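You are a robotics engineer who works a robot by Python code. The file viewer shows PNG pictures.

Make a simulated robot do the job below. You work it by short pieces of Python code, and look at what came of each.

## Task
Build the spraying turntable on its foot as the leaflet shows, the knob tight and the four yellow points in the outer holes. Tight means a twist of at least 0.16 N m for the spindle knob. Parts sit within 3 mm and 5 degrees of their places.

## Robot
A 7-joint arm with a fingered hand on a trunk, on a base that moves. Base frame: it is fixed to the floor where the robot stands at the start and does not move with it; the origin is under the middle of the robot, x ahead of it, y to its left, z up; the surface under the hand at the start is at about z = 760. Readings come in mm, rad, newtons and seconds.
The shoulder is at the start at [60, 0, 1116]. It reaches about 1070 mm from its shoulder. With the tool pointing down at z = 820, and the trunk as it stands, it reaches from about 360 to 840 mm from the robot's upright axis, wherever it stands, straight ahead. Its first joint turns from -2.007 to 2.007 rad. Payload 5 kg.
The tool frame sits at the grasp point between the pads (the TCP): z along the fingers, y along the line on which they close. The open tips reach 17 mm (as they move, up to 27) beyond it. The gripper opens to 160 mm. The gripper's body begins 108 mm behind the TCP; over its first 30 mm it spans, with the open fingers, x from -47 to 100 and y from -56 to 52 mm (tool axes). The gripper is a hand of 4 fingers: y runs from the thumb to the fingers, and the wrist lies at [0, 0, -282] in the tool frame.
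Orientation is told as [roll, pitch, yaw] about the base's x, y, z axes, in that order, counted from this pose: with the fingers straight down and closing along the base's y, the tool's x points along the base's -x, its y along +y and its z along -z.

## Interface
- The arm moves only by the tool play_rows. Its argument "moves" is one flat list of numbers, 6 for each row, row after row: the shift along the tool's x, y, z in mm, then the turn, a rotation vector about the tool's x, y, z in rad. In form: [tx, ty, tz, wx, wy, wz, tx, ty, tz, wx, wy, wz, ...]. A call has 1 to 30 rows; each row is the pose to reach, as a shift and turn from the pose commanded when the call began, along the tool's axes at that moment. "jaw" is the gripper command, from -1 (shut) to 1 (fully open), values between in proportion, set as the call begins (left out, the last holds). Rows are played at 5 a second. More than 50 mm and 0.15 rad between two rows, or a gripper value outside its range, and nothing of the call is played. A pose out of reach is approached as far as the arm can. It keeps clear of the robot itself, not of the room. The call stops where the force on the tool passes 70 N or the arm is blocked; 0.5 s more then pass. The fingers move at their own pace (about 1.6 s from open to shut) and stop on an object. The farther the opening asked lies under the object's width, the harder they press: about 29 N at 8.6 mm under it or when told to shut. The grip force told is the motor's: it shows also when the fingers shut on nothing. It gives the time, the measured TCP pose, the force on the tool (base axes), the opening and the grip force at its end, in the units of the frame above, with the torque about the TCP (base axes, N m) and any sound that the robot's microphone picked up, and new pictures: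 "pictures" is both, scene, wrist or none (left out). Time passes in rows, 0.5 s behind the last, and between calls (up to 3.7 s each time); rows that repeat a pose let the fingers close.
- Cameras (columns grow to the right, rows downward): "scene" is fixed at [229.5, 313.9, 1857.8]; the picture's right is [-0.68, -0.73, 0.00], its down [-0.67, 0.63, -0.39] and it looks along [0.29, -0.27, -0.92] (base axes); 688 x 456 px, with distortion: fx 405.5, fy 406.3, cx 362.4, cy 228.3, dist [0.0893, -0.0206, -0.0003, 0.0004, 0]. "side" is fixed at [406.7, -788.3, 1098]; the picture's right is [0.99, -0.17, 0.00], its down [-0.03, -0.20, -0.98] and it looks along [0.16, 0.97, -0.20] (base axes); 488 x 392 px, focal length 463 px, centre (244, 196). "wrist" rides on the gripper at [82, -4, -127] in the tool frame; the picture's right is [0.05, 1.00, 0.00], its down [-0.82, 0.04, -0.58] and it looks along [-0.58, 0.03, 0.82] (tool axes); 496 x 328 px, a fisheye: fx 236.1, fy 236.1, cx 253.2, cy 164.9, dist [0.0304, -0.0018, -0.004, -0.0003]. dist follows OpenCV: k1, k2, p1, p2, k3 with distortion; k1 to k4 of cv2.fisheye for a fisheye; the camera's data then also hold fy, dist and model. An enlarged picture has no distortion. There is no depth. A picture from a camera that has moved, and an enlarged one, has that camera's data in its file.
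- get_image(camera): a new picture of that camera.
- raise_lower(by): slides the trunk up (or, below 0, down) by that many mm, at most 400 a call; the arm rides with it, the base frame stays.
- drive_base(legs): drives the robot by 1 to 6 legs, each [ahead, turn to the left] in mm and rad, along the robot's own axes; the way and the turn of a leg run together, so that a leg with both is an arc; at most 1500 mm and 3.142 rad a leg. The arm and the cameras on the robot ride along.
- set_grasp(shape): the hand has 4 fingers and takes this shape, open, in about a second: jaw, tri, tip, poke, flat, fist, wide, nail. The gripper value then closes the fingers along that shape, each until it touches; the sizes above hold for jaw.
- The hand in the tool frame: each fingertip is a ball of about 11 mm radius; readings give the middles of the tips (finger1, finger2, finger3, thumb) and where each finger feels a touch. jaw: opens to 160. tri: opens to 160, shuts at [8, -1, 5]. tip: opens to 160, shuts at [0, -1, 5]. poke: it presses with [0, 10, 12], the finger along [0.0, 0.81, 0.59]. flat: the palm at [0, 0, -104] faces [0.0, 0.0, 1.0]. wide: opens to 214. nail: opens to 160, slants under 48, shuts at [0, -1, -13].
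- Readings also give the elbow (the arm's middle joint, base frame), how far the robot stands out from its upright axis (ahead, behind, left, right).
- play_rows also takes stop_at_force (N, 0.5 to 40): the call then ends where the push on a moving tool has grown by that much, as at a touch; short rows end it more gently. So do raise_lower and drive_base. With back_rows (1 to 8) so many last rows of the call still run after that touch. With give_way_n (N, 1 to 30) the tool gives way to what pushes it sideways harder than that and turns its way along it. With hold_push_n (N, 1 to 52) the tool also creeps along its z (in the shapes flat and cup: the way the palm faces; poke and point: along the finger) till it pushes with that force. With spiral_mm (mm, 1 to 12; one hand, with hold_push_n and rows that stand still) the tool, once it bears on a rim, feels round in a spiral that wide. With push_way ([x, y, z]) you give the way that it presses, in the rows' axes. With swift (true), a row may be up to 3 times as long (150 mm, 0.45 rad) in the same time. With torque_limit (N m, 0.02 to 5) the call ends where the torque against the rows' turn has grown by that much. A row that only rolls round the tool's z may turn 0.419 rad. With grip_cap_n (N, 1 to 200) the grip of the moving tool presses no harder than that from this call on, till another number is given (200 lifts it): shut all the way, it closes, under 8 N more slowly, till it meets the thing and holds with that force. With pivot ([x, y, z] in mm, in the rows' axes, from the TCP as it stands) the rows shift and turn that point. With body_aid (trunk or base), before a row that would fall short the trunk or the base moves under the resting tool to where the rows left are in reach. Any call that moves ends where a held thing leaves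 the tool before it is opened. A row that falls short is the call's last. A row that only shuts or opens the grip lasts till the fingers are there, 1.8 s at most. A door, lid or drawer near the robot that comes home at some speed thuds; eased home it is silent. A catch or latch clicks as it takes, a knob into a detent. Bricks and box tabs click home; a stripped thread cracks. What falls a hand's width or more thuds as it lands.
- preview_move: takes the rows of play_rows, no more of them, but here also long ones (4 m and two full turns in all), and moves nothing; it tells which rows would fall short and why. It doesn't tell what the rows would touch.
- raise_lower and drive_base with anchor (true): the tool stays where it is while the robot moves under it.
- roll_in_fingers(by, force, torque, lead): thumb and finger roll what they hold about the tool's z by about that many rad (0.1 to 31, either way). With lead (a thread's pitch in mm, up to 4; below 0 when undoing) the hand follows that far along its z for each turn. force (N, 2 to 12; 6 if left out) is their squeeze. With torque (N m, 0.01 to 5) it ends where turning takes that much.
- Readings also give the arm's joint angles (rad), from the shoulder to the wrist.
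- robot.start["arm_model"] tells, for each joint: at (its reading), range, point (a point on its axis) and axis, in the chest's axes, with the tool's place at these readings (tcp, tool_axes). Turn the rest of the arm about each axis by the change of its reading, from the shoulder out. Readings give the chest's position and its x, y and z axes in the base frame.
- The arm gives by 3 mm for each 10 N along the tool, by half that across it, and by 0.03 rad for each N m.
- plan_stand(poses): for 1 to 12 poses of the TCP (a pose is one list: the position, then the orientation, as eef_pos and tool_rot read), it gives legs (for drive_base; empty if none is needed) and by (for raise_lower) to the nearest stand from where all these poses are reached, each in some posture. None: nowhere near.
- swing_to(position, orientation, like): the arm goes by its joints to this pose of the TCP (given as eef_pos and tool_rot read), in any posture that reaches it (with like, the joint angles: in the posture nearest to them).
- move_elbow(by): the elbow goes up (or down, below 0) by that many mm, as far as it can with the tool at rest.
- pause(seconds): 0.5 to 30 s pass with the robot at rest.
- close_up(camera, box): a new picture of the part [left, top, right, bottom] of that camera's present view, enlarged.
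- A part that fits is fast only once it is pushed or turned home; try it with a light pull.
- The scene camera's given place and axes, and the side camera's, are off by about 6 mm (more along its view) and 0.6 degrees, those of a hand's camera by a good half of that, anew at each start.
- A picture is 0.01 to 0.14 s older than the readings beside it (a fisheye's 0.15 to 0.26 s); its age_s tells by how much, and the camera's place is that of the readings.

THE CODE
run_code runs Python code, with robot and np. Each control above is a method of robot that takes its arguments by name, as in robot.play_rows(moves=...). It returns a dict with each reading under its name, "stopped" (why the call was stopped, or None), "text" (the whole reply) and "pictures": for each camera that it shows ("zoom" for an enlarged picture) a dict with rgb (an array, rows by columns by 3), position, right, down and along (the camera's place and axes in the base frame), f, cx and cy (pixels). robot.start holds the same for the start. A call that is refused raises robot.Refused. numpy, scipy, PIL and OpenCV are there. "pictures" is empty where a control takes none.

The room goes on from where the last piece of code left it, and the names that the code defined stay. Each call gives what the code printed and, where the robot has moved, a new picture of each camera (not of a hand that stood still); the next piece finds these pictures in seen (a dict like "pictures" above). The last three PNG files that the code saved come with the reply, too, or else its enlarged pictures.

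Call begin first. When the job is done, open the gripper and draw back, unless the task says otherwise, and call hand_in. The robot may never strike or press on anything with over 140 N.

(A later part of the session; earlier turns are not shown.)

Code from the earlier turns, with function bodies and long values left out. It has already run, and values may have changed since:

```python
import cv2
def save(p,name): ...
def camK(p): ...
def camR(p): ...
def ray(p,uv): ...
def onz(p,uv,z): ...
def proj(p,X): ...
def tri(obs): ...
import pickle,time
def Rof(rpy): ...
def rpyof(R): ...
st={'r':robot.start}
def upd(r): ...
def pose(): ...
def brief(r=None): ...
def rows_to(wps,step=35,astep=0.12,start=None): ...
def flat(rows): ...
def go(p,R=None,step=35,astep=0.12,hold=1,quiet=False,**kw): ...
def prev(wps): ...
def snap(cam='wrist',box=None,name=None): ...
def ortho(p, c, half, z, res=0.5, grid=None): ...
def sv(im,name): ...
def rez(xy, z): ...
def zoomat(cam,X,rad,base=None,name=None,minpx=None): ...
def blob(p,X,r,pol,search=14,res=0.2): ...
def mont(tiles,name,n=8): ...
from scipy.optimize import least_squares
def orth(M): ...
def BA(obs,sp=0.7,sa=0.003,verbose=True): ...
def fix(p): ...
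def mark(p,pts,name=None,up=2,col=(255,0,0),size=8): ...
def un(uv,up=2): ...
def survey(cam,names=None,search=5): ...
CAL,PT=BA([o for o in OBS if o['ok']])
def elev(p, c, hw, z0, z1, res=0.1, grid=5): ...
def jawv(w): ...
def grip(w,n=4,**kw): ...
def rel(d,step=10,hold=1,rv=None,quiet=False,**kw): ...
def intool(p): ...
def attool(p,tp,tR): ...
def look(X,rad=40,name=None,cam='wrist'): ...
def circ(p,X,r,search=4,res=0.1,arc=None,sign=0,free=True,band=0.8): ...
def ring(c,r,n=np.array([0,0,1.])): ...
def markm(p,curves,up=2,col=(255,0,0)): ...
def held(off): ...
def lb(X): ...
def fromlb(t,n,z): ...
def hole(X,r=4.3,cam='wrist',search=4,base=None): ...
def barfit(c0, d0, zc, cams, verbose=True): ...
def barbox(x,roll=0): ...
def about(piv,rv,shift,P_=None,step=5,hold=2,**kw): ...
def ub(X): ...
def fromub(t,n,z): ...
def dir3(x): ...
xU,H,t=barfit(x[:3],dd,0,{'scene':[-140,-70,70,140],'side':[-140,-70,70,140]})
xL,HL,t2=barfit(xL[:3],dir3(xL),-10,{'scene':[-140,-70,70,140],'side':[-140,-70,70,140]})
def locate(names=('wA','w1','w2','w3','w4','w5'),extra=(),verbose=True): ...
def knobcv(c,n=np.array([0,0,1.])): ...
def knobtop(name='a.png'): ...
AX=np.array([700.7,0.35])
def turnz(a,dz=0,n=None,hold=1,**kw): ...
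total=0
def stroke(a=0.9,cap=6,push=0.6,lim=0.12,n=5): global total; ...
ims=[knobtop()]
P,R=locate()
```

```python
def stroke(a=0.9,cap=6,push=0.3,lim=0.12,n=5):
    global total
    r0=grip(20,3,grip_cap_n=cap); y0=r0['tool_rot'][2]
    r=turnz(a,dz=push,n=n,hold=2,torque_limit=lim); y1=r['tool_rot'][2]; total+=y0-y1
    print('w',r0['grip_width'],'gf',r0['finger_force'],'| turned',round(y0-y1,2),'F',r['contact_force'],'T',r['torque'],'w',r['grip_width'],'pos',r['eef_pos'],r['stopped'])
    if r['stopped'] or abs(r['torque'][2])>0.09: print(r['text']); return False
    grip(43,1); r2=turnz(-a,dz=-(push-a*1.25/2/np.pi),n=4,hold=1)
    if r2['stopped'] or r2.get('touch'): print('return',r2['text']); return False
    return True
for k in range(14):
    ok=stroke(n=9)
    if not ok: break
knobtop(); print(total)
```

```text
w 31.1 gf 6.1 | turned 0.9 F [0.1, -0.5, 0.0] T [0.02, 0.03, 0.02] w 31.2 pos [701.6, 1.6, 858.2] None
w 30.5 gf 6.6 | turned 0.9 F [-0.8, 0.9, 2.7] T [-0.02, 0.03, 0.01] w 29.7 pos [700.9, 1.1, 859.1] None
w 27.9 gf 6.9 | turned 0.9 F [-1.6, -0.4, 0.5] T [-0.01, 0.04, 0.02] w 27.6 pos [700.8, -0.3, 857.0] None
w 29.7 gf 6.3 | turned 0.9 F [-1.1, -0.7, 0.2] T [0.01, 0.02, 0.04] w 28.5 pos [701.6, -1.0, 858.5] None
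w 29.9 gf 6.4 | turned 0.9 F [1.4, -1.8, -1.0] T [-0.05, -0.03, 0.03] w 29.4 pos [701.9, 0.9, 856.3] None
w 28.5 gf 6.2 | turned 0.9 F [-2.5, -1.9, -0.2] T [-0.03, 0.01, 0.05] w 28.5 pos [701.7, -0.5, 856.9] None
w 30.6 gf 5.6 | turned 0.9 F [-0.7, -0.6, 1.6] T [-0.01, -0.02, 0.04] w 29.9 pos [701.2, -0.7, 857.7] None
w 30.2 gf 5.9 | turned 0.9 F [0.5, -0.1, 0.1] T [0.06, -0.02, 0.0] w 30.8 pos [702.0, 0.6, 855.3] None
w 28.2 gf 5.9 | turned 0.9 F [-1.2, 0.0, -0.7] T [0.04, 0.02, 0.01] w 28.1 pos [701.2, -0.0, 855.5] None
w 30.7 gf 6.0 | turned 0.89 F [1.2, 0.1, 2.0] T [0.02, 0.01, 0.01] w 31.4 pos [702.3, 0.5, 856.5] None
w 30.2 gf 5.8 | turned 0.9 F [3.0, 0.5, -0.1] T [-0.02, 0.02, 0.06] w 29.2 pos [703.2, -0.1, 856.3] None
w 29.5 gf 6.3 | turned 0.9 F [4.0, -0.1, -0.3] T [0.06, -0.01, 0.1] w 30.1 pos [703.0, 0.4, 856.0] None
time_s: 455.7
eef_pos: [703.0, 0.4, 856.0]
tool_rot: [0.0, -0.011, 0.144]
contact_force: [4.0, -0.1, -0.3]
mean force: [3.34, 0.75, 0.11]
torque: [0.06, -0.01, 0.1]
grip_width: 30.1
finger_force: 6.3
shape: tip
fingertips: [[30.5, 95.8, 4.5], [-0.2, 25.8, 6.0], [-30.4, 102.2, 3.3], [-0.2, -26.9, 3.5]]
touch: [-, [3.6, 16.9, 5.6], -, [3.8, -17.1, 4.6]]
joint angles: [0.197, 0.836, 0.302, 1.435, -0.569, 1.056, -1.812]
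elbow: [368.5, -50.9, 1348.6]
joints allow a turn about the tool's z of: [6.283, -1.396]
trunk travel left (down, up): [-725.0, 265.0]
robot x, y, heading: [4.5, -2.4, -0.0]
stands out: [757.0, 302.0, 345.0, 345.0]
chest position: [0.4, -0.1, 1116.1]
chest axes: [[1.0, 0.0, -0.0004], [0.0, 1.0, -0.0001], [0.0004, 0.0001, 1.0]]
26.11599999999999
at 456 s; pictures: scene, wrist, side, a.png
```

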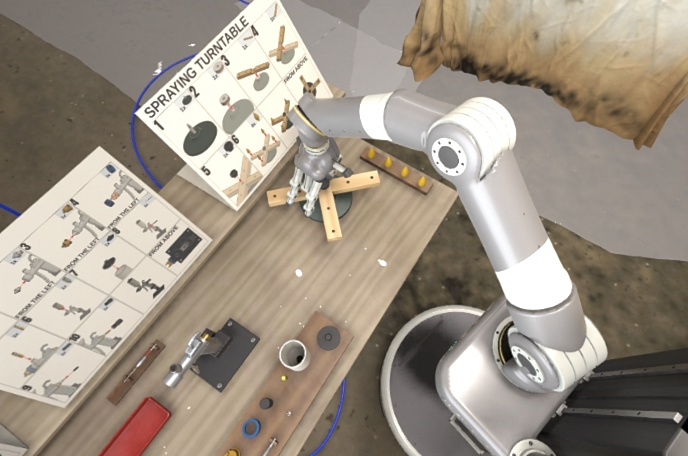

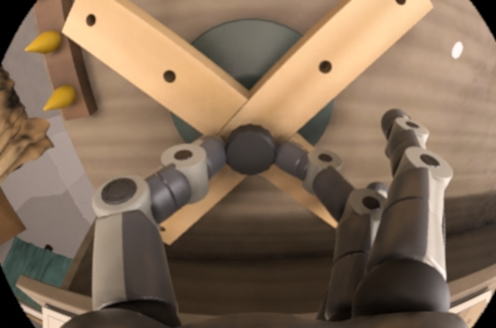

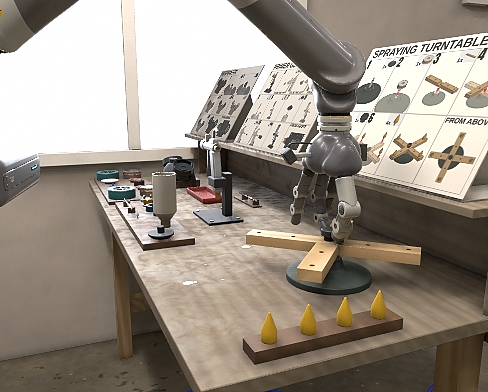

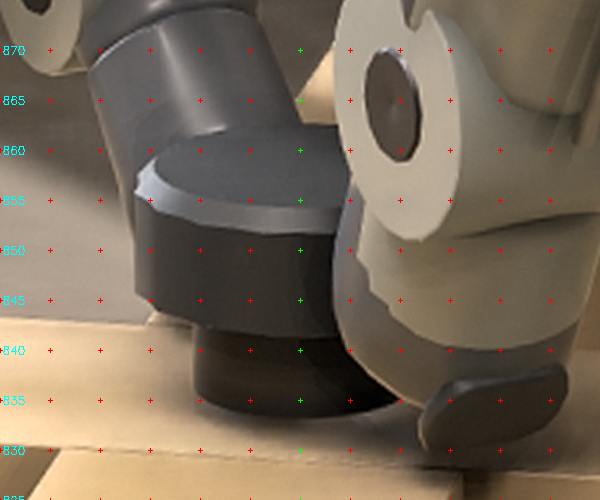

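```python
def tq(n=6):
    v=[];f=[]
    for i in range(n):
        r=upd(robot.pause(seconds=0.5)); v.append(r['torque']); f.append(r['mean force'])
    return np.mean(v,0),np.mean(f,0)
grip(44,2); turnz(-0.75,n=5,hold=2)
P,R=locate(); zw=look(P,30,'b.png'); W=attool(zw,P,R); c,im,q=circ(W,[AX[0],AX[1],858.4],15,search=2); print(c,q,R.T@(c-P))
T0,F0=tq(); print(np.round(T0,3).tolist(),F0)
knobtop();
```

```text
located [702.19  -0.11 855.98] [-0.0048, -0.0005, 0.8944] ['wA', 'w2', 'w4', 'w5'] max res 1.4 reading [701.3   1.6 856.1]
[700.81   0.18 858.4 ] (np.float64(14.96), 53) [ 0.64  1.24 -2.43]
[-0.015, -0.002, -0.012] [ 0.06 -0.03  0.07]
at 462 s; pictures: scene, wrist, side, b.png, a.png
```

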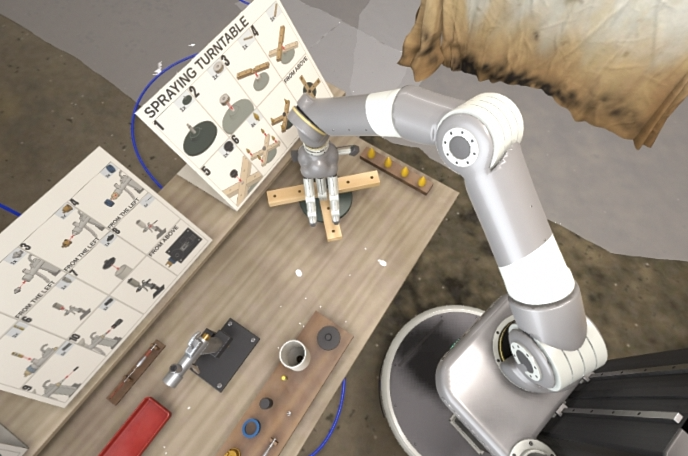

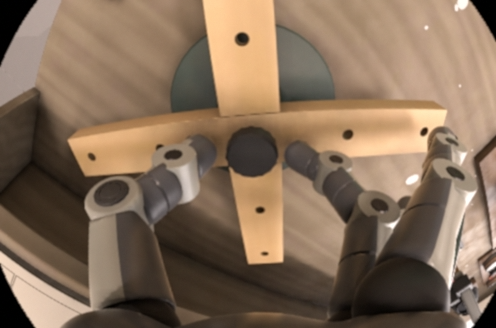

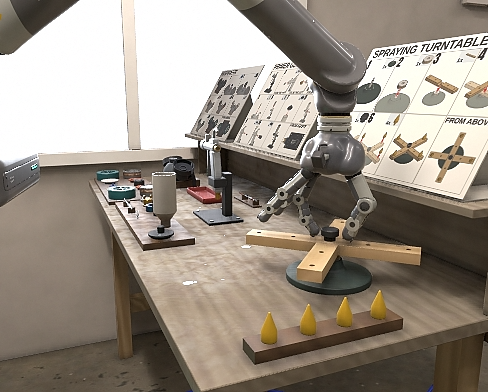

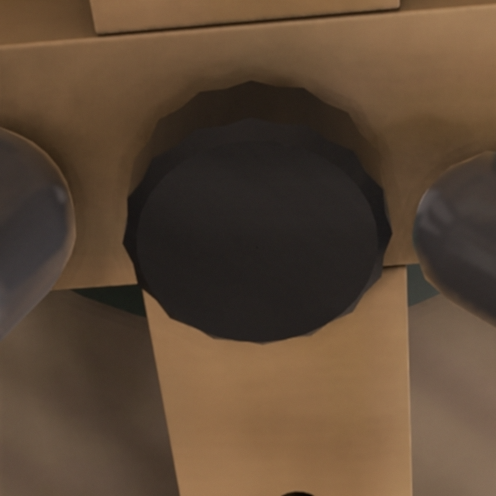

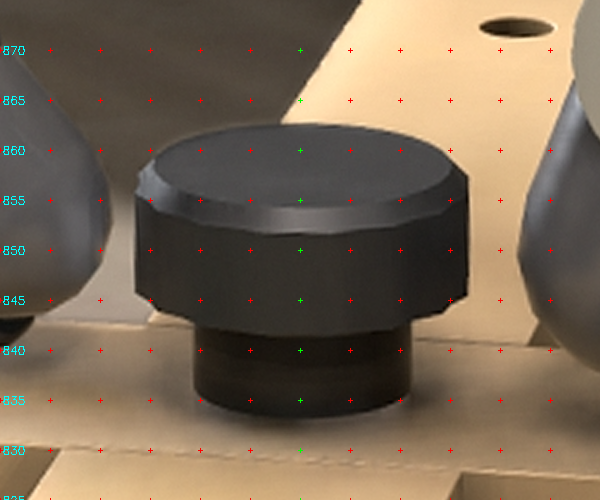

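```python
rel([-1.6,0.6,0.6],hold=2)
r=grip(10,5,grip_cap_n=20); brief(); print(r.get('touch'))
T1,F1=tq(4); print('gripped',np.round(T1,3).tolist(),F1)
def knobang():
    z=zoomat('wrist',pose()[0],26,attool(snap('wrist'),*pose())); return z
kz0=knobang()
for k in range(8):
    r=turnz(0.08,n=3,hold=1,torque_limit=0.2)
    T1,F1=tq(4); print('yaw',r['tool_rot'][2],'T',np.round(T1,3).tolist(),'F',F1,st['r'].get('touch'),r['stopped'],[l for l in r['text'].split('\n') if 'sound' in l.lower()])
    if T1[2]>0.23: break
kz1=knobang(); sv(np.hstack([kz0['rgb'],kz1['rgb']]).astype(float).__mul__(1.8).clip(0,255),'a.png')
```

```text
t 462.6 pos [699.3   1.2 858.3] rot [-0.006, -0.002, 0.895] F [-0.6 -0.2  0. ] T [ 0.    0.01 -0.01] w 43.7 gf 0.1 stop None
t 464.5 pos [700.3   1.7 855.5] rot [-0.002, 0.0, 0.899] F [ 1.2 -3.1  0.2] T [-0.01  0.03  0.11] w 26.8 gf 20.1 stop None
[None, [-0.6, 16.5, 6.3], None, [1.2, -16.8, 3.5]]
gripped [-0.01, 0.02, 0.122] [ 1.42 -1.62 -0.08]
yaw 0.821 T [0.0, 0.025, 0.218] F [ 0.62 -1.23  0.41] [None, [-0.7, 16.6, 6.3], None, [2.1, -16.8, 4.6]] None []
yaw 0.737 T [0.008, 0.02, 0.272] F [ 2.55 -1.85  0.7 ] [None, [-0.9, 16.7, 5.9], None, [2.1, -17.4, 4.1]] None []
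at 472 s; pictures: scene, wrist, side, a.png
```

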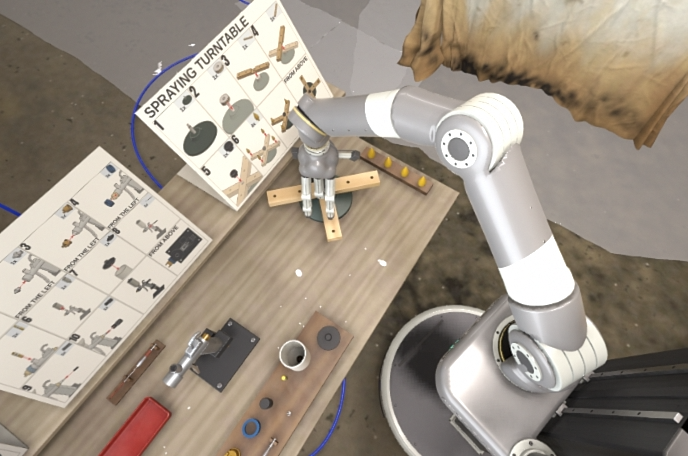

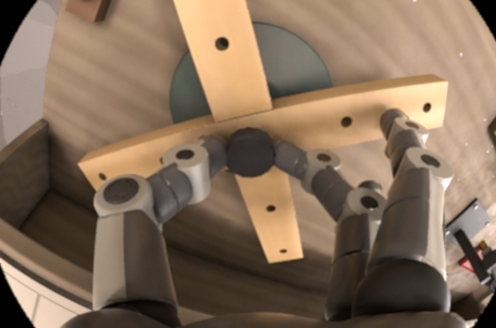

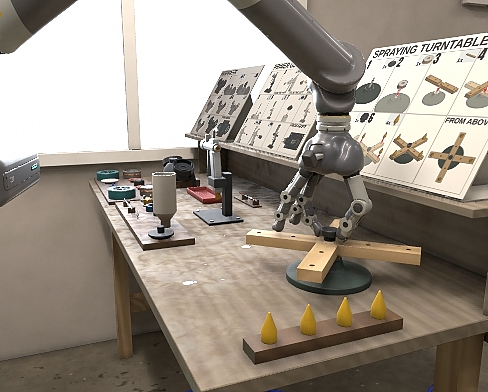

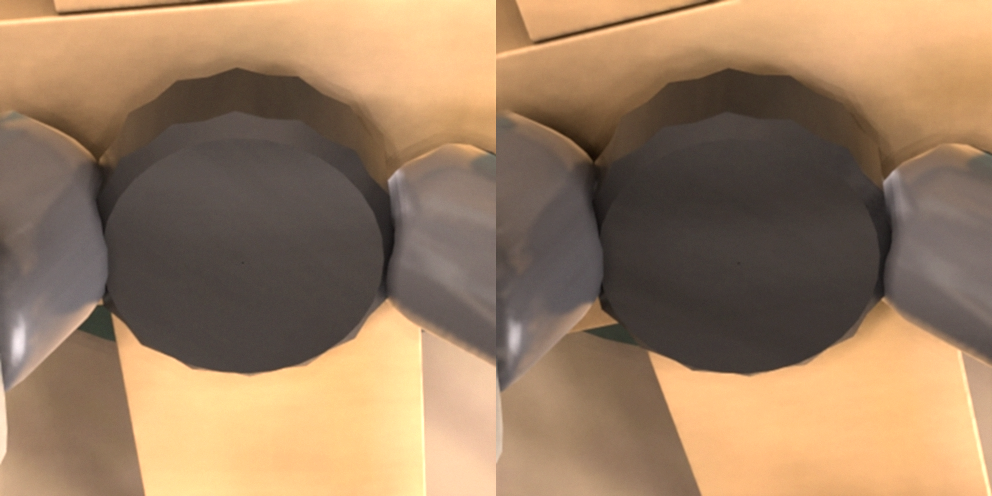

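```python
r=grip(50,3); brief(); print(r.get('touch'))
rel([0,0,30],step=8,quiet=True); go([600,-20,910],Rof([0,0,0.5]),step=20,hold=2)
P,R=locate()
xU,H,t=barfit(xU[:3],dir3(xU),0,{'scene':[-140,-70,70,140],'side':[-140,-70,70,140],'wrist':[-140,-70]})
xL,HL,t2=barfit(xL[:3],dir3(xL),0,{'scene':[-140,-70,70,140],'side':[-140,-70,70,140],'wrist':[-140,-70]})
knobtop();
```

```text
t 474.1 pos [699.9   1.9 854.3] rot [-0.004, -0.004, 0.736] F [-0.2  0.6 -0.4] T [ 0.01 -0.04  0.  ] w 49.6 gf 0.1 stop None
None
t 476.9 pos [601.  -19.9 910.4] rot [-0.003, 0.001, 0.502] F [ 0.2 -0.1  0.7] T [ 0.    0.02 -0.01] w 49.6 gf 0.1 stop None
located [600.8  -20.03 910.34] [-0.0048, -0.0009, 0.5013] ['wA', 'w2', 'w3', 'w4', 'w5'] max res 1.7 reading [601.  -19.9 910.4]
bar top middle [700.96   0.47 835.22] hole [700.96   0.47 835.22] heading -0.5391 slope 0.0008 res 1.2 9
bar top middle [700.64   0.8  835.24] hole [700.64   0.8  835.24] heading 1.0328 slope 0.0002 res 1.4 7
at 477 s; pictures: scene, wrist, side, a.png
```

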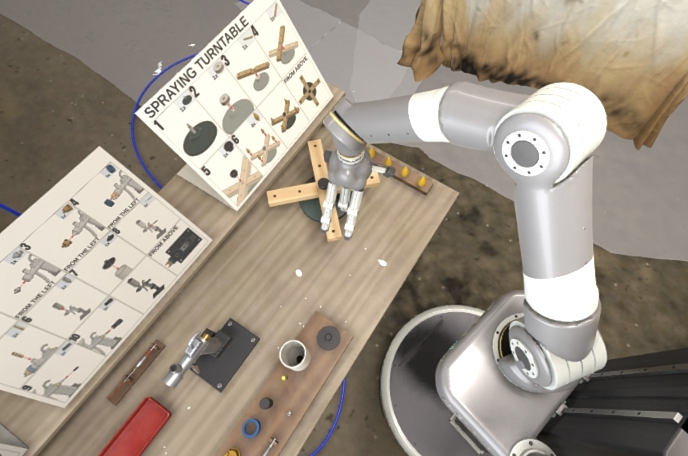

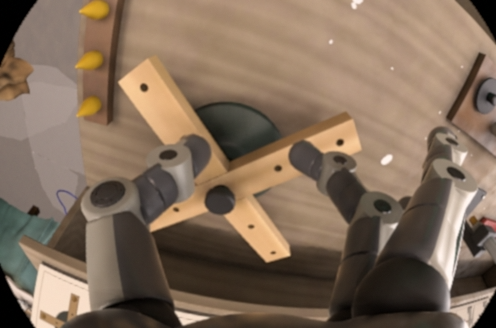

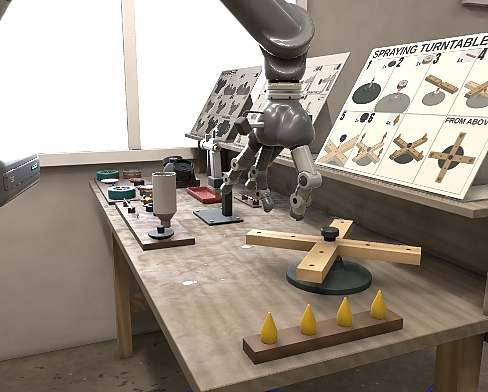

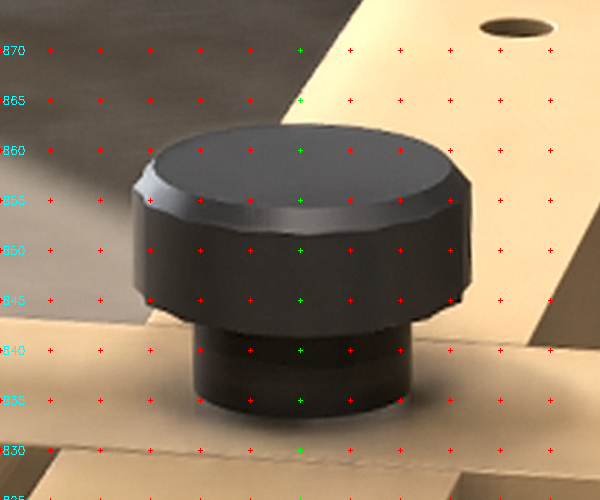

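```python
RC=Rof([0,0,0.235-np.pi])
C=PT['C1'].copy()
go([540,-100,920],Rof([0,0,-1.2]),quiet=True,hold=0,jaw=jawv(42)); go([C[0],C[1],900],RC,quiet=True)
r=go([C[0],C[1],825],RC,step=15,hold=3); print(r['joint angles'],r['fingertips'])
P,R=locate()
def conecv(tip,n=np.array([0,0,1.]),peg=14):
    b=tip-n*40.1
    return [np.array([tip]),ring(b,11,n),ring(b+n*15.7,11,n)]+([ring(b-n*peg,4,n)] if peg else [])
zw=look(C-[0,0,20],32); W=attool(zw,P,R); sv(markm(W,conecv(C,peg=0)),'a.png')
```

```text
t 485.8 pos [ 531.7 -239.1  824.4] rot [-0.002, 0.001, -2.905] F [-0.1  0.1  0. ] T [0.01 0.   0.02] w 42.2 gf 0.1 stop None
[0.229, 0.672, -0.3, 1.862, 0.115, 0.757, 0.422] [[29.8, 124.6, -15.8], [0.2, 31.3, 6.0], [-29.7, 125.6, -15.1], [0.5, -33.6, 4.2]]
located [ 534.03 -238.39  824.52] [-0.0009, 0.0016, -2.9065] ['w5'] max res 1.0 reading [ 531.7 -239.1  824.4]
at 486 s; pictures: scene, wrist, side, a.png
```

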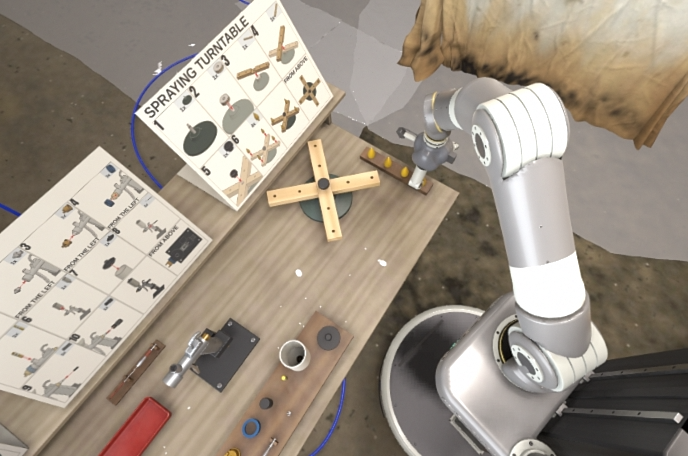

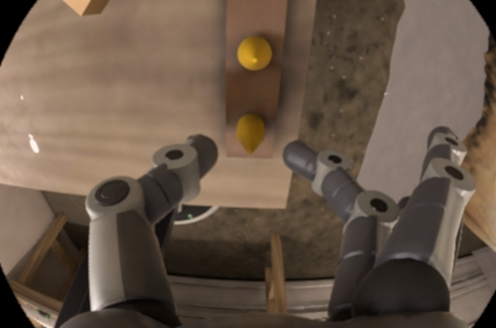

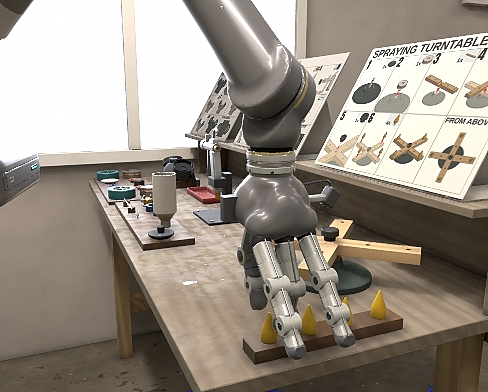

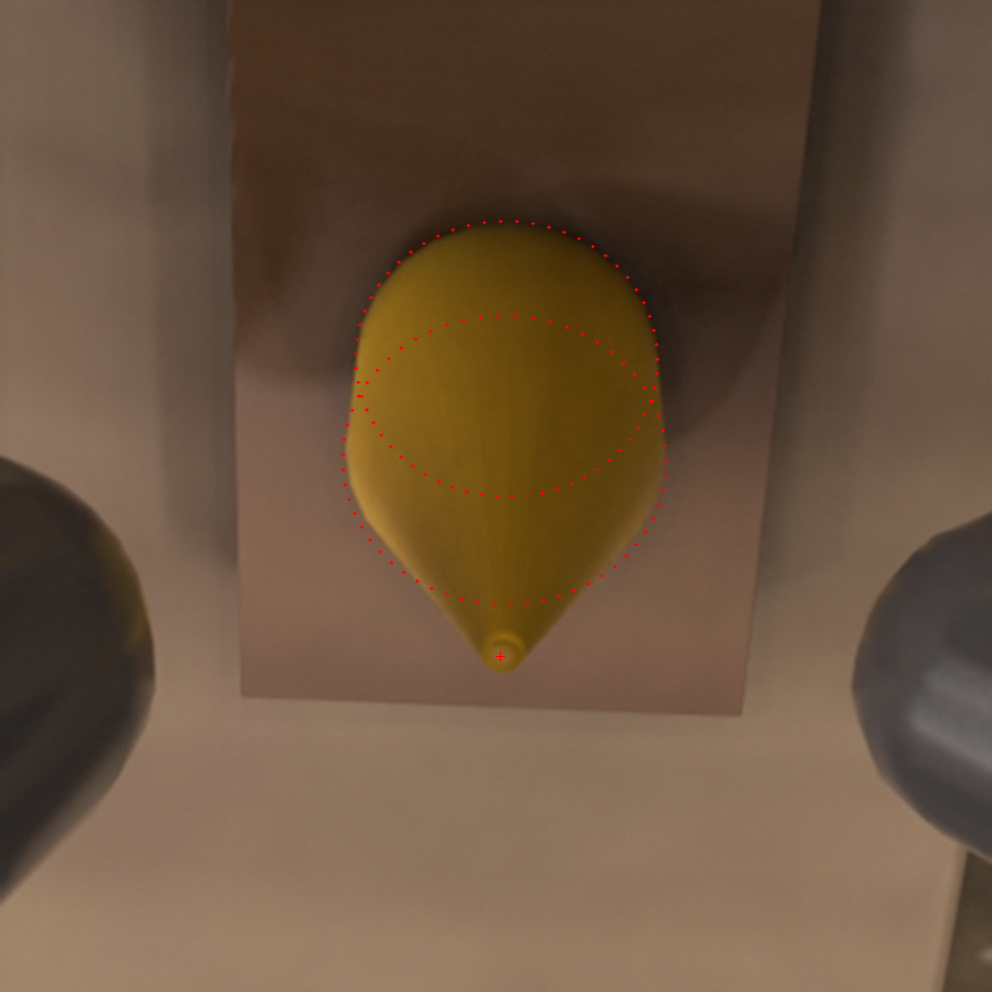

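```python
def conefit(W,tip0,n0=np.array([0,0,1.]),cams=None,show=False):
    pass
T=C-R@[0,-0.5,0]
r=rel([T[0]-P[0],T[1]-P[1],805-P[2]],step=6,hold=2)
P,R=locate()
zw=look(C-[0,0,20],32); W=attool(zw,P,R); i1=markm(W,conecv(C,peg=0),1)
r=rel([T[0]-P[0],T[1]-P[1],796.5-P[2]],step=1.5,hold=2,stop_at_force=3); print(r.get('touch'))
P,R=locate()
zw=look(C-[0,0,20],32); W=attool(zw,P,R); i2=markm(W,conecv(C,peg=0),1); sv(np.hstack([i1,i2]),'a.png'); print(R.T@(C-P))
```

```text
t 487.1 pos [ 532.6 -237.2  804.5] rot [-0.002, 0.001, -2.905] F [-0.1 -0.4  0.5] T [-0.01  0.    0.  ] w 42.2 gf 0.0 stop None
located [ 533.9  -236.93  804.96] [-0.001, 0.0024, -2.9049] ['w5'] max res 0.6 reading [ 532.6 -237.2  804.5]
t 488.9 pos [ 531.  -239.   797.2] rot [-0.002, 0.001, -2.905] F [ 0.3 -0.5  0.3] T [0.   0.01 0.01] w 42.2 gf 0.1 stop None
None
located [ 533.12 -239.21  796.79] [-0.0009, 0.0018, -2.9069] ['w5'] max res 1.2 reading [ 531.  -239.   797.2]
[  0.54  -1.24 -22.59]
at 489 s; pictures: scene, wrist, side, a.png
```

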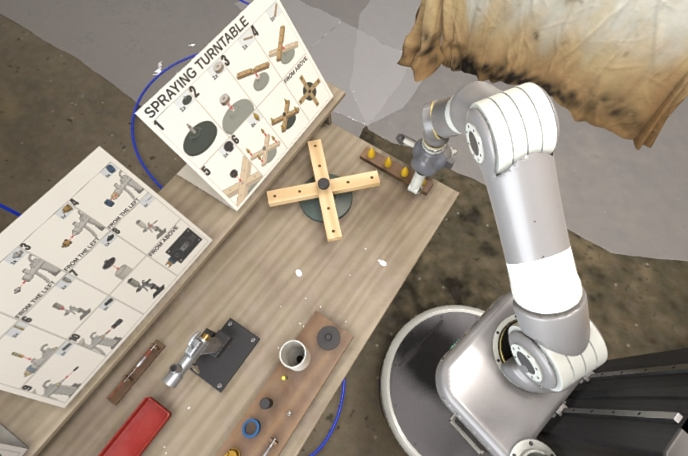

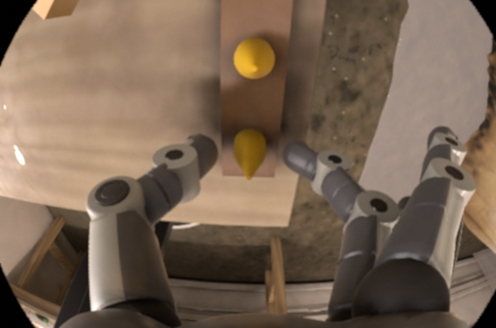

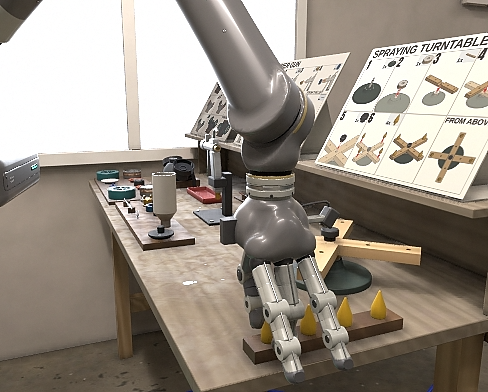

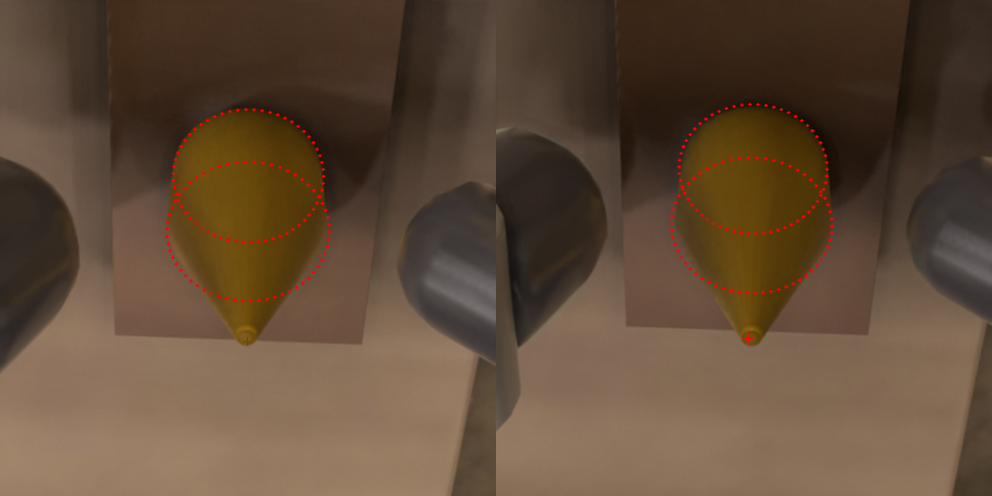

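```python
rel([0,0.5,0],hold=0,quiet=True)
r=grip(8,5,grip_cap_n=8); brief(); print(r['fingertips'],r.get('touch'))
zw=look(C-[0,0,20],32); i1=zw['rgb']
r=rel([0,0,24],step=2,hold=2,stop_at_force=6); print(r.get('touch'))
zw=look(C+[0,0,4],32); i2=zw['rgb']; sv(np.hstack([i1,i2]),'a.png')
```

```text
t 491.2 pos [ 531.1 -237.8  796.2] rot [-0.002, 0.001, -2.905] F [0.1 0.8 1.3] T [-0.02 -0.03  0.02] w 16.9 gf 3.5 stop None
[[30.1, 105.5, -0.7], [0.1, 19.5, 5.7], [-30.3, 105.1, -0.9], [0.5, -21.5, 3.8]] [None, [0.9, 11.9, 7.7], None, [2.8, -11.6, 4.4]]
t 494.2 pos [ 531.  -239.3  820.5] rot [-0.002, 0.001, -2.905] F [ 0.1  1.  -0.8] T [-0.02  0.01  0.02] w 16.9 gf 3.5 stop None
[None, [1.8, 10.6, 5.4], None, [1.7, -10.5, 3.7]]
at 494 s; pictures: scene, wrist, side, a.png
```

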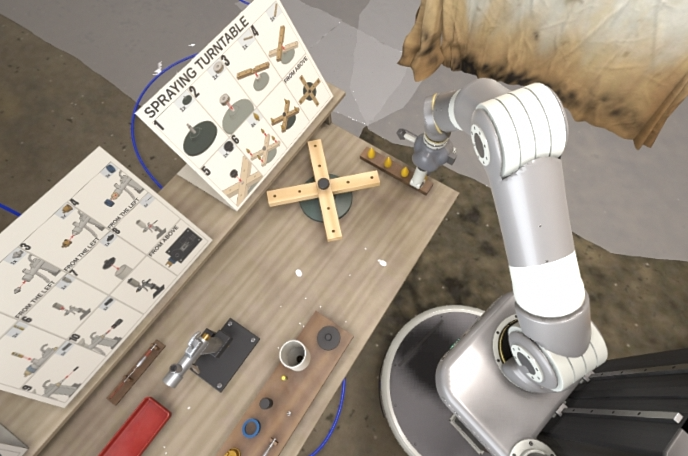

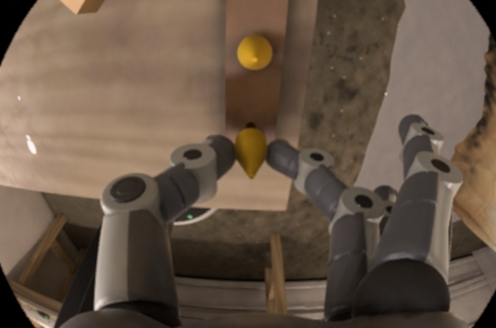

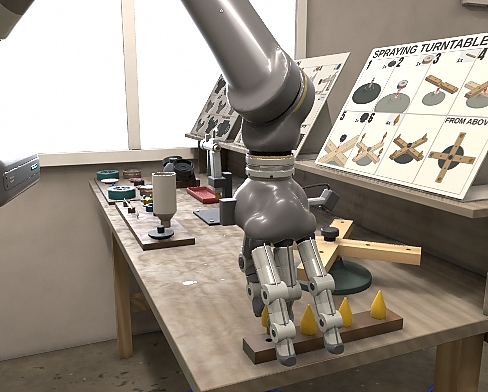

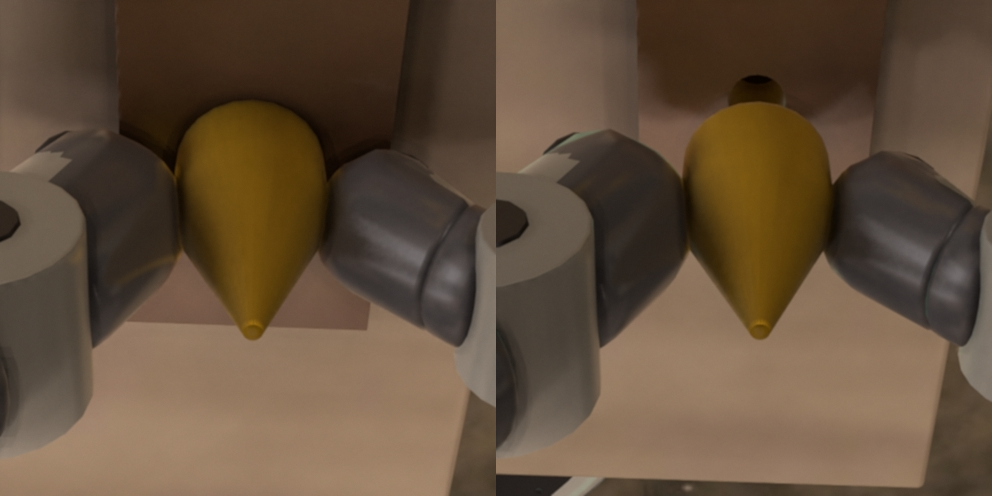

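```python
r=rel([0,0,15],step=3,hold=1,stop_at_force=4); rel([0,0,55],step=12,quiet=True)
HA=xU[:3]-140*dir3(xU); HB=xL[:3]-140*dir3(xL); print(HA,HB)
RA=Rof([0,0,-1.3])
go([520,-60,895],Rof([0,0,-2.0]),step=20,astep=0.1,hold=0,quiet=True)
r=go([HA[0],HA[1],885],RA,step=15,astep=0.1,hold=3); print(r.get('touch'))
P,R=locate()
tip=P+R@[0.5,-0.5,-23]
zw=look(tip-[0,0,30],40); W=attool(zw,P,R); zs=look(tip-[0,0,35],45,cam='side'); D=fix(zs)
sv(markm(W,conecv(tip)+[ring(HA,4.3)]),'a.png'); sv(markm(D,conecv(tip)+[ring(HA,4.3)]),'b.png')
```

```text
t 495.9 pos [ 530.7 -238.2  835.8] rot [-0.002, 0.001, -2.905] F [ 0.4  0.7 -0.1] T [-0.01  0.01 -0.03] w 16.9 gf 3.6 stop None
[580.82  72.34 835.11] [ 628.91 -119.43  835.22]
t 502.4 pos [582.6  75.1 883.8] rot [-0.002, 0.003, -1.308] F [-0.1 -0.4 -1.4] T [-0.02 -0.01  0.04] w 15.7 gf 3.9 stop None
[None, [1.4, 10.9, 6.8], None, [1.7, -11.2, 5.4]]
located [583.5   75.08 883.99] [-0.0011, 0.0021, -1.3084] ['w4', 'w5'] max res 0.4 reading [582.6  75.1 883.8]
at 502 s; pictures: scene, wrist, side, a.png, b.png
```

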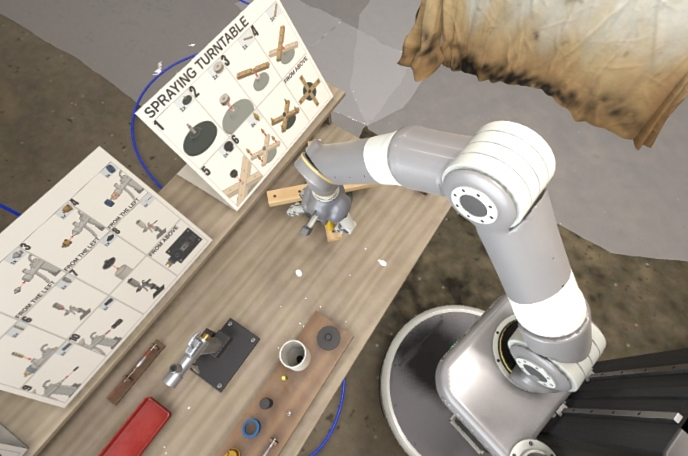

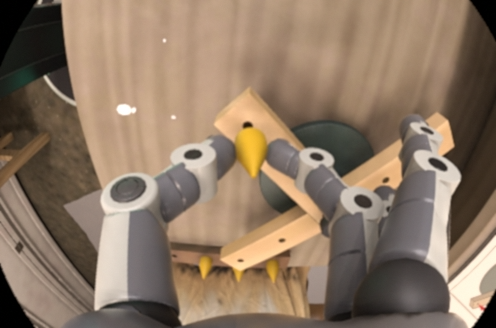

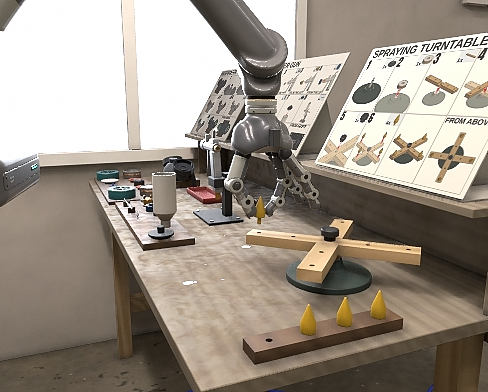

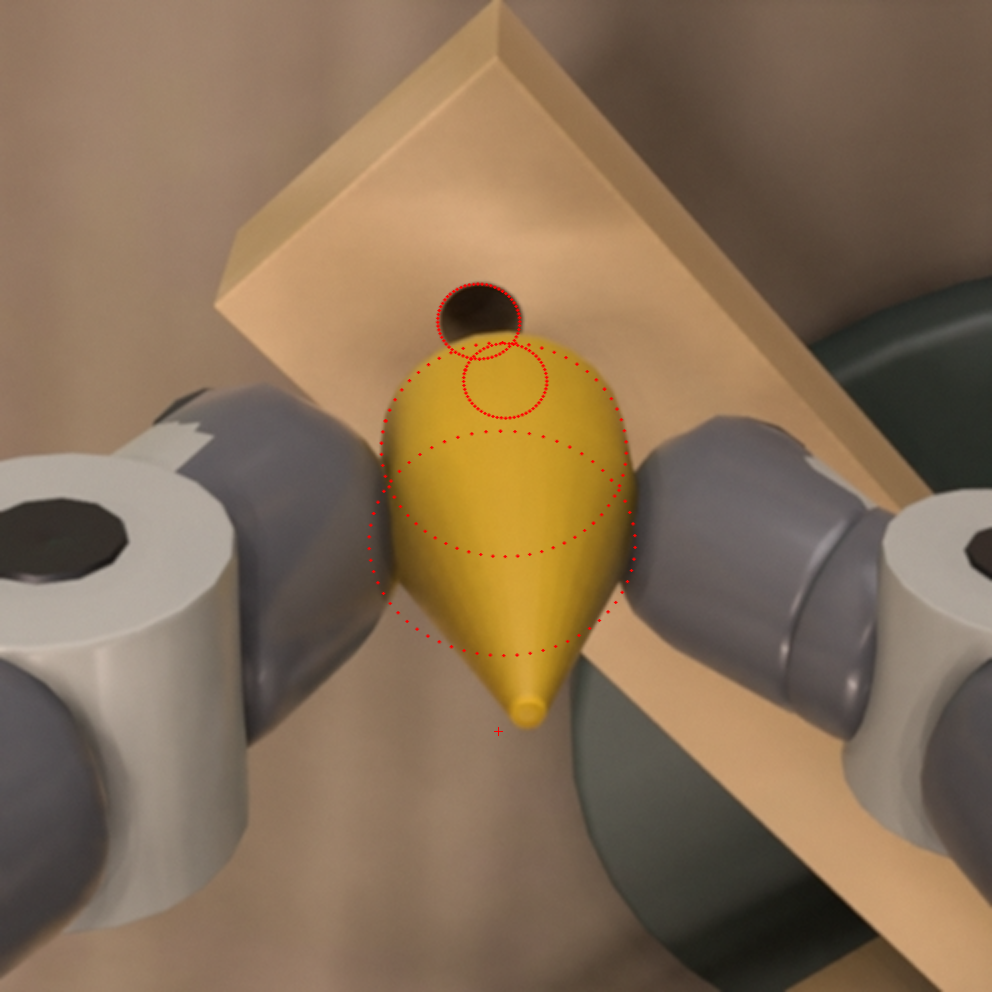

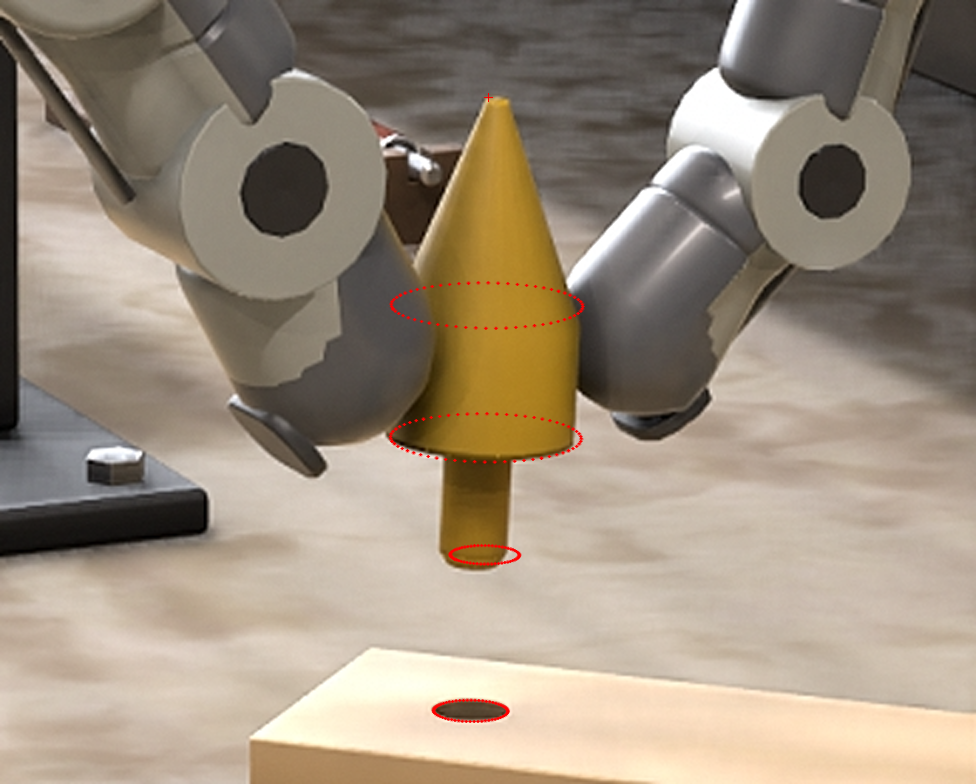

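```python
PS=np.r_[np.linspace(-15,-14,3),np.linspace(-13,-0.01,8),np.linspace(0,15.7,9),np.linspace(17,40.1,14)]
PR=np.where(PS<-14,4+(PS+14),np.where(PS<0,4,np.where(PS<=15.7,10.9,10.9-(PS-15.7)*(10.9-1.45)/24.4)))
def conesil(p,b,n):
    # convex outlines of body and peg in pixels
    out=[]
    for sel in (PS>=0,PS<0):
        ss,rr=PS[sel],PR[sel]; idx=[0,8,len(ss)-1] if ss[0]>=0 else [0,2,len(ss)-1]
        uv=np.vstack([proj(p,ring(b+n*ss[i],rr[i],n)[:-1]) for i in idx]).astype(np.float32)
        out.append(cv2.convexHull(uv))
    return out
def yedge(p,b,n):
    im=cv2.GaussianBlur(p['rgb'].astype(np.float32),(0,0),0.8); up=3
    im=cv2.resize(im,None,fx=up,fy=up,interpolation=cv2.INTER_LINEAR)
    thr=0.40 if p['cam']=='wrist' else 0.47
    m=((im[...,2]<thr*im[...,0])&(im[...,0]>45)&(im[...,1]>0.6*im[...,0])).astype(np.uint8)
    cs,_=cv2.findContours(m,cv2.RETR_EXTERNAL,cv2.CHAIN_APPROX_NONE)
    c0=(proj(p,b+n*15)[0]+0.5)*up-0.5
    cs=[c for c in cs if len(c)>100]; c=max(cs,key=lambda c:cv2.pointPolygonTest(c,(float(c0[0]),float(c0[1])),True))
    e=(c[:,0,:]+0.5)/up-0.5; return e[::max(1,len(e)//170)]
def conefit(cams,b0,n0=np.array([0,0,1.]),name='a.png',peg=True):
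    E=[yedge(p,b0,n0) for p in cams]; sc_=[np.linalg.norm(b0-p['position'])/p['f']*((b0-p['position'])@p['along'])/np.linalg.norm(b0-p['position']) for p in cams]
    def un_(x): n=np.array([x[3],x[4],1.]); return x[:3],n/np.linalg.norm(n)
    def res(x):
        b,n=un_(x); out=[]
        for k,(p,e,s) in enumerate(zip(cams,E,sc_)):
            hs=conesil(p,b,n)[:2 if peg else 1]
            out+=[max(cv2.pointPolygonTest(h,(float(u),float(v)),True) for h in hs)*s-x[5+k] for u,v in e]
        return np.r_[out,x[5:]*3]
    x=np.r_[b0,n0[0]/n0[2],n0[1]/n0[2],np.zeros(len(cams))]
    def jac(x):
        f0=res(x); st_=[.03,.03,.03,.001,.001]+[.03]*len(cams); return np.array([(res(x+np.eye(len(x))[i]*st_[i])-f0)/st_[i] for i in range(len(x))]).T
    for fs in (1.0,0.3,0.12):
        x=least_squares(res,x,jac=jac,loss='cauchy',f_scale=fs,x_scale=[1,1,1,.03,.03]+[1]*len(cams),max_nfev=25).x
    b,n=un_(x); r_=res(x); ims=[]
    for p,e in zip(cams,E):
        im=p['rgb'].astype(np.uint8).copy()
        for h in conesil(p,b,n): cv2.polylines(im,[np.round(h*8).astype(np.int32)],True,(255,0,0),1,cv2.LINE_AA,3)
        for u,v in e: im[int(round(v)).__min__(0) if False else min(im.shape[0]-1,max(0,int(round(v)))),min(im.shape[1]-1,max(0,int(round(u))))]=(0,0,255)
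        ims.append(np.pad(im,((0,496-im.shape[0]),(0,0),(0,0))))
    if name: sv(np.hstack(ims),name)
    print('base',b,'lean',np.round(n[:2],4).tolist(),'peg end',b-15*n,'inliers',round((np.abs(r_)<0.25).mean(),2),'bias',x[5:])
    return b,n
t0=time.time(); b,n=conefit([W,D],tip-[0,0,40.1]); print(time.time()-t0, R.T@(b-P), R.T@n)
```

```text
base [582.63  76.53 866.12] lean [0.0478, 0.0137] peg end [581.92  76.32 851.14] inliers 0.58 bias [0.42 0.64]
2.9169681072235107 [ 1.58 -0.45 17.88] [ 0.    0.05 -1.  ]
at 502 s; pictures: a.png
```

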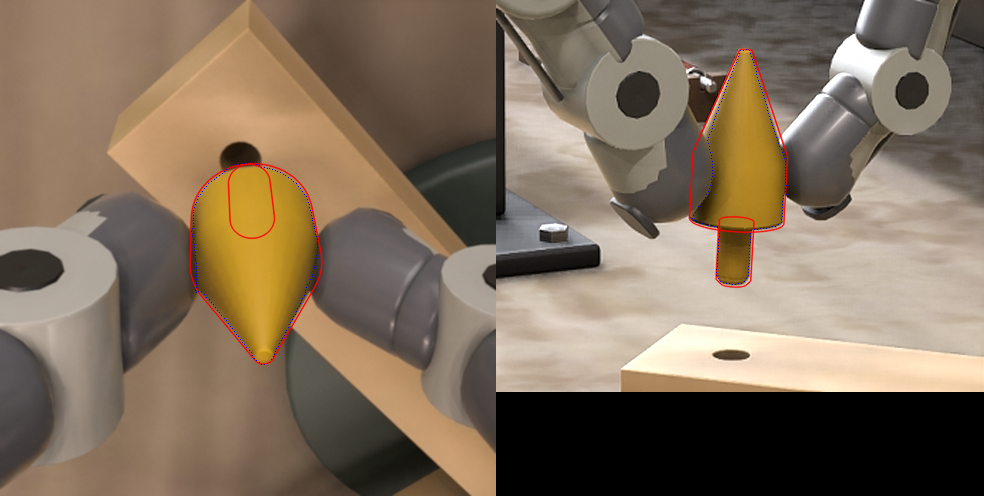

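```python
def holeat(H0,cams=('side','scene')):
    out=[]
    for cam in cams:
        c,im,q,W_=hole(H0,4.3,cam,search=3)
        if c is not None and q[1]>60 and abs(q[0]-4.3)<0.5: out.append((cam,c))
    return out
def measure(bt,nt,name='a.png'):
    global P,R
    P,R=locate(verbose=False); b0=P+R@bt; n0=R@nt
    zw=zoomat('wrist',b0+n0*12,40,attool(snap('wrist'),P,R)); W=attool(zw,P,R); D=fix(look(b0+n0*8,45,cam='side'))
    b,n=conefit([W,D],b0,n0,name); return b,n,R.T@(b-P),R.T@n,W,D
def align(b,n,H,gap):
    e=b-15*n; rv=np.cross(n,[0,0,1.])
    return about(e,rv if np.linalg.norm(rv)>0.008 else np.zeros(3),H+[0,0,gap]-e,step=4,hold=2)
bt,nt=R.T@(b-P),R.T@n
align(b,n,HA,4)
b,n,bt,nt,W,D=measure(bt,nt); print(HA,holeat(HA),bt,nt)
```

```text
t 503.7 pos [578.8  68.9 873.1] rot [0.054, 0.005, -1.302] F [ 0.1 -0.2  0.6] T [ 0.    0.03 -0.03] w 15.6 gf 3.5 stop None
base [579.92  71.63 854.61] lean [0.0014, -0.0256] peg end [579.9   72.02 839.61] inliers 0.53 bias [0.5  0.61]
[580.82  72.34 835.11] [('side', array([580.99,  72.67, 835.11]))] [ 1.77 -0.36 18.2 ] [-0.02  0.05 -1.  ]
at 504 s; pictures: scene, wrist, side, a.png
```

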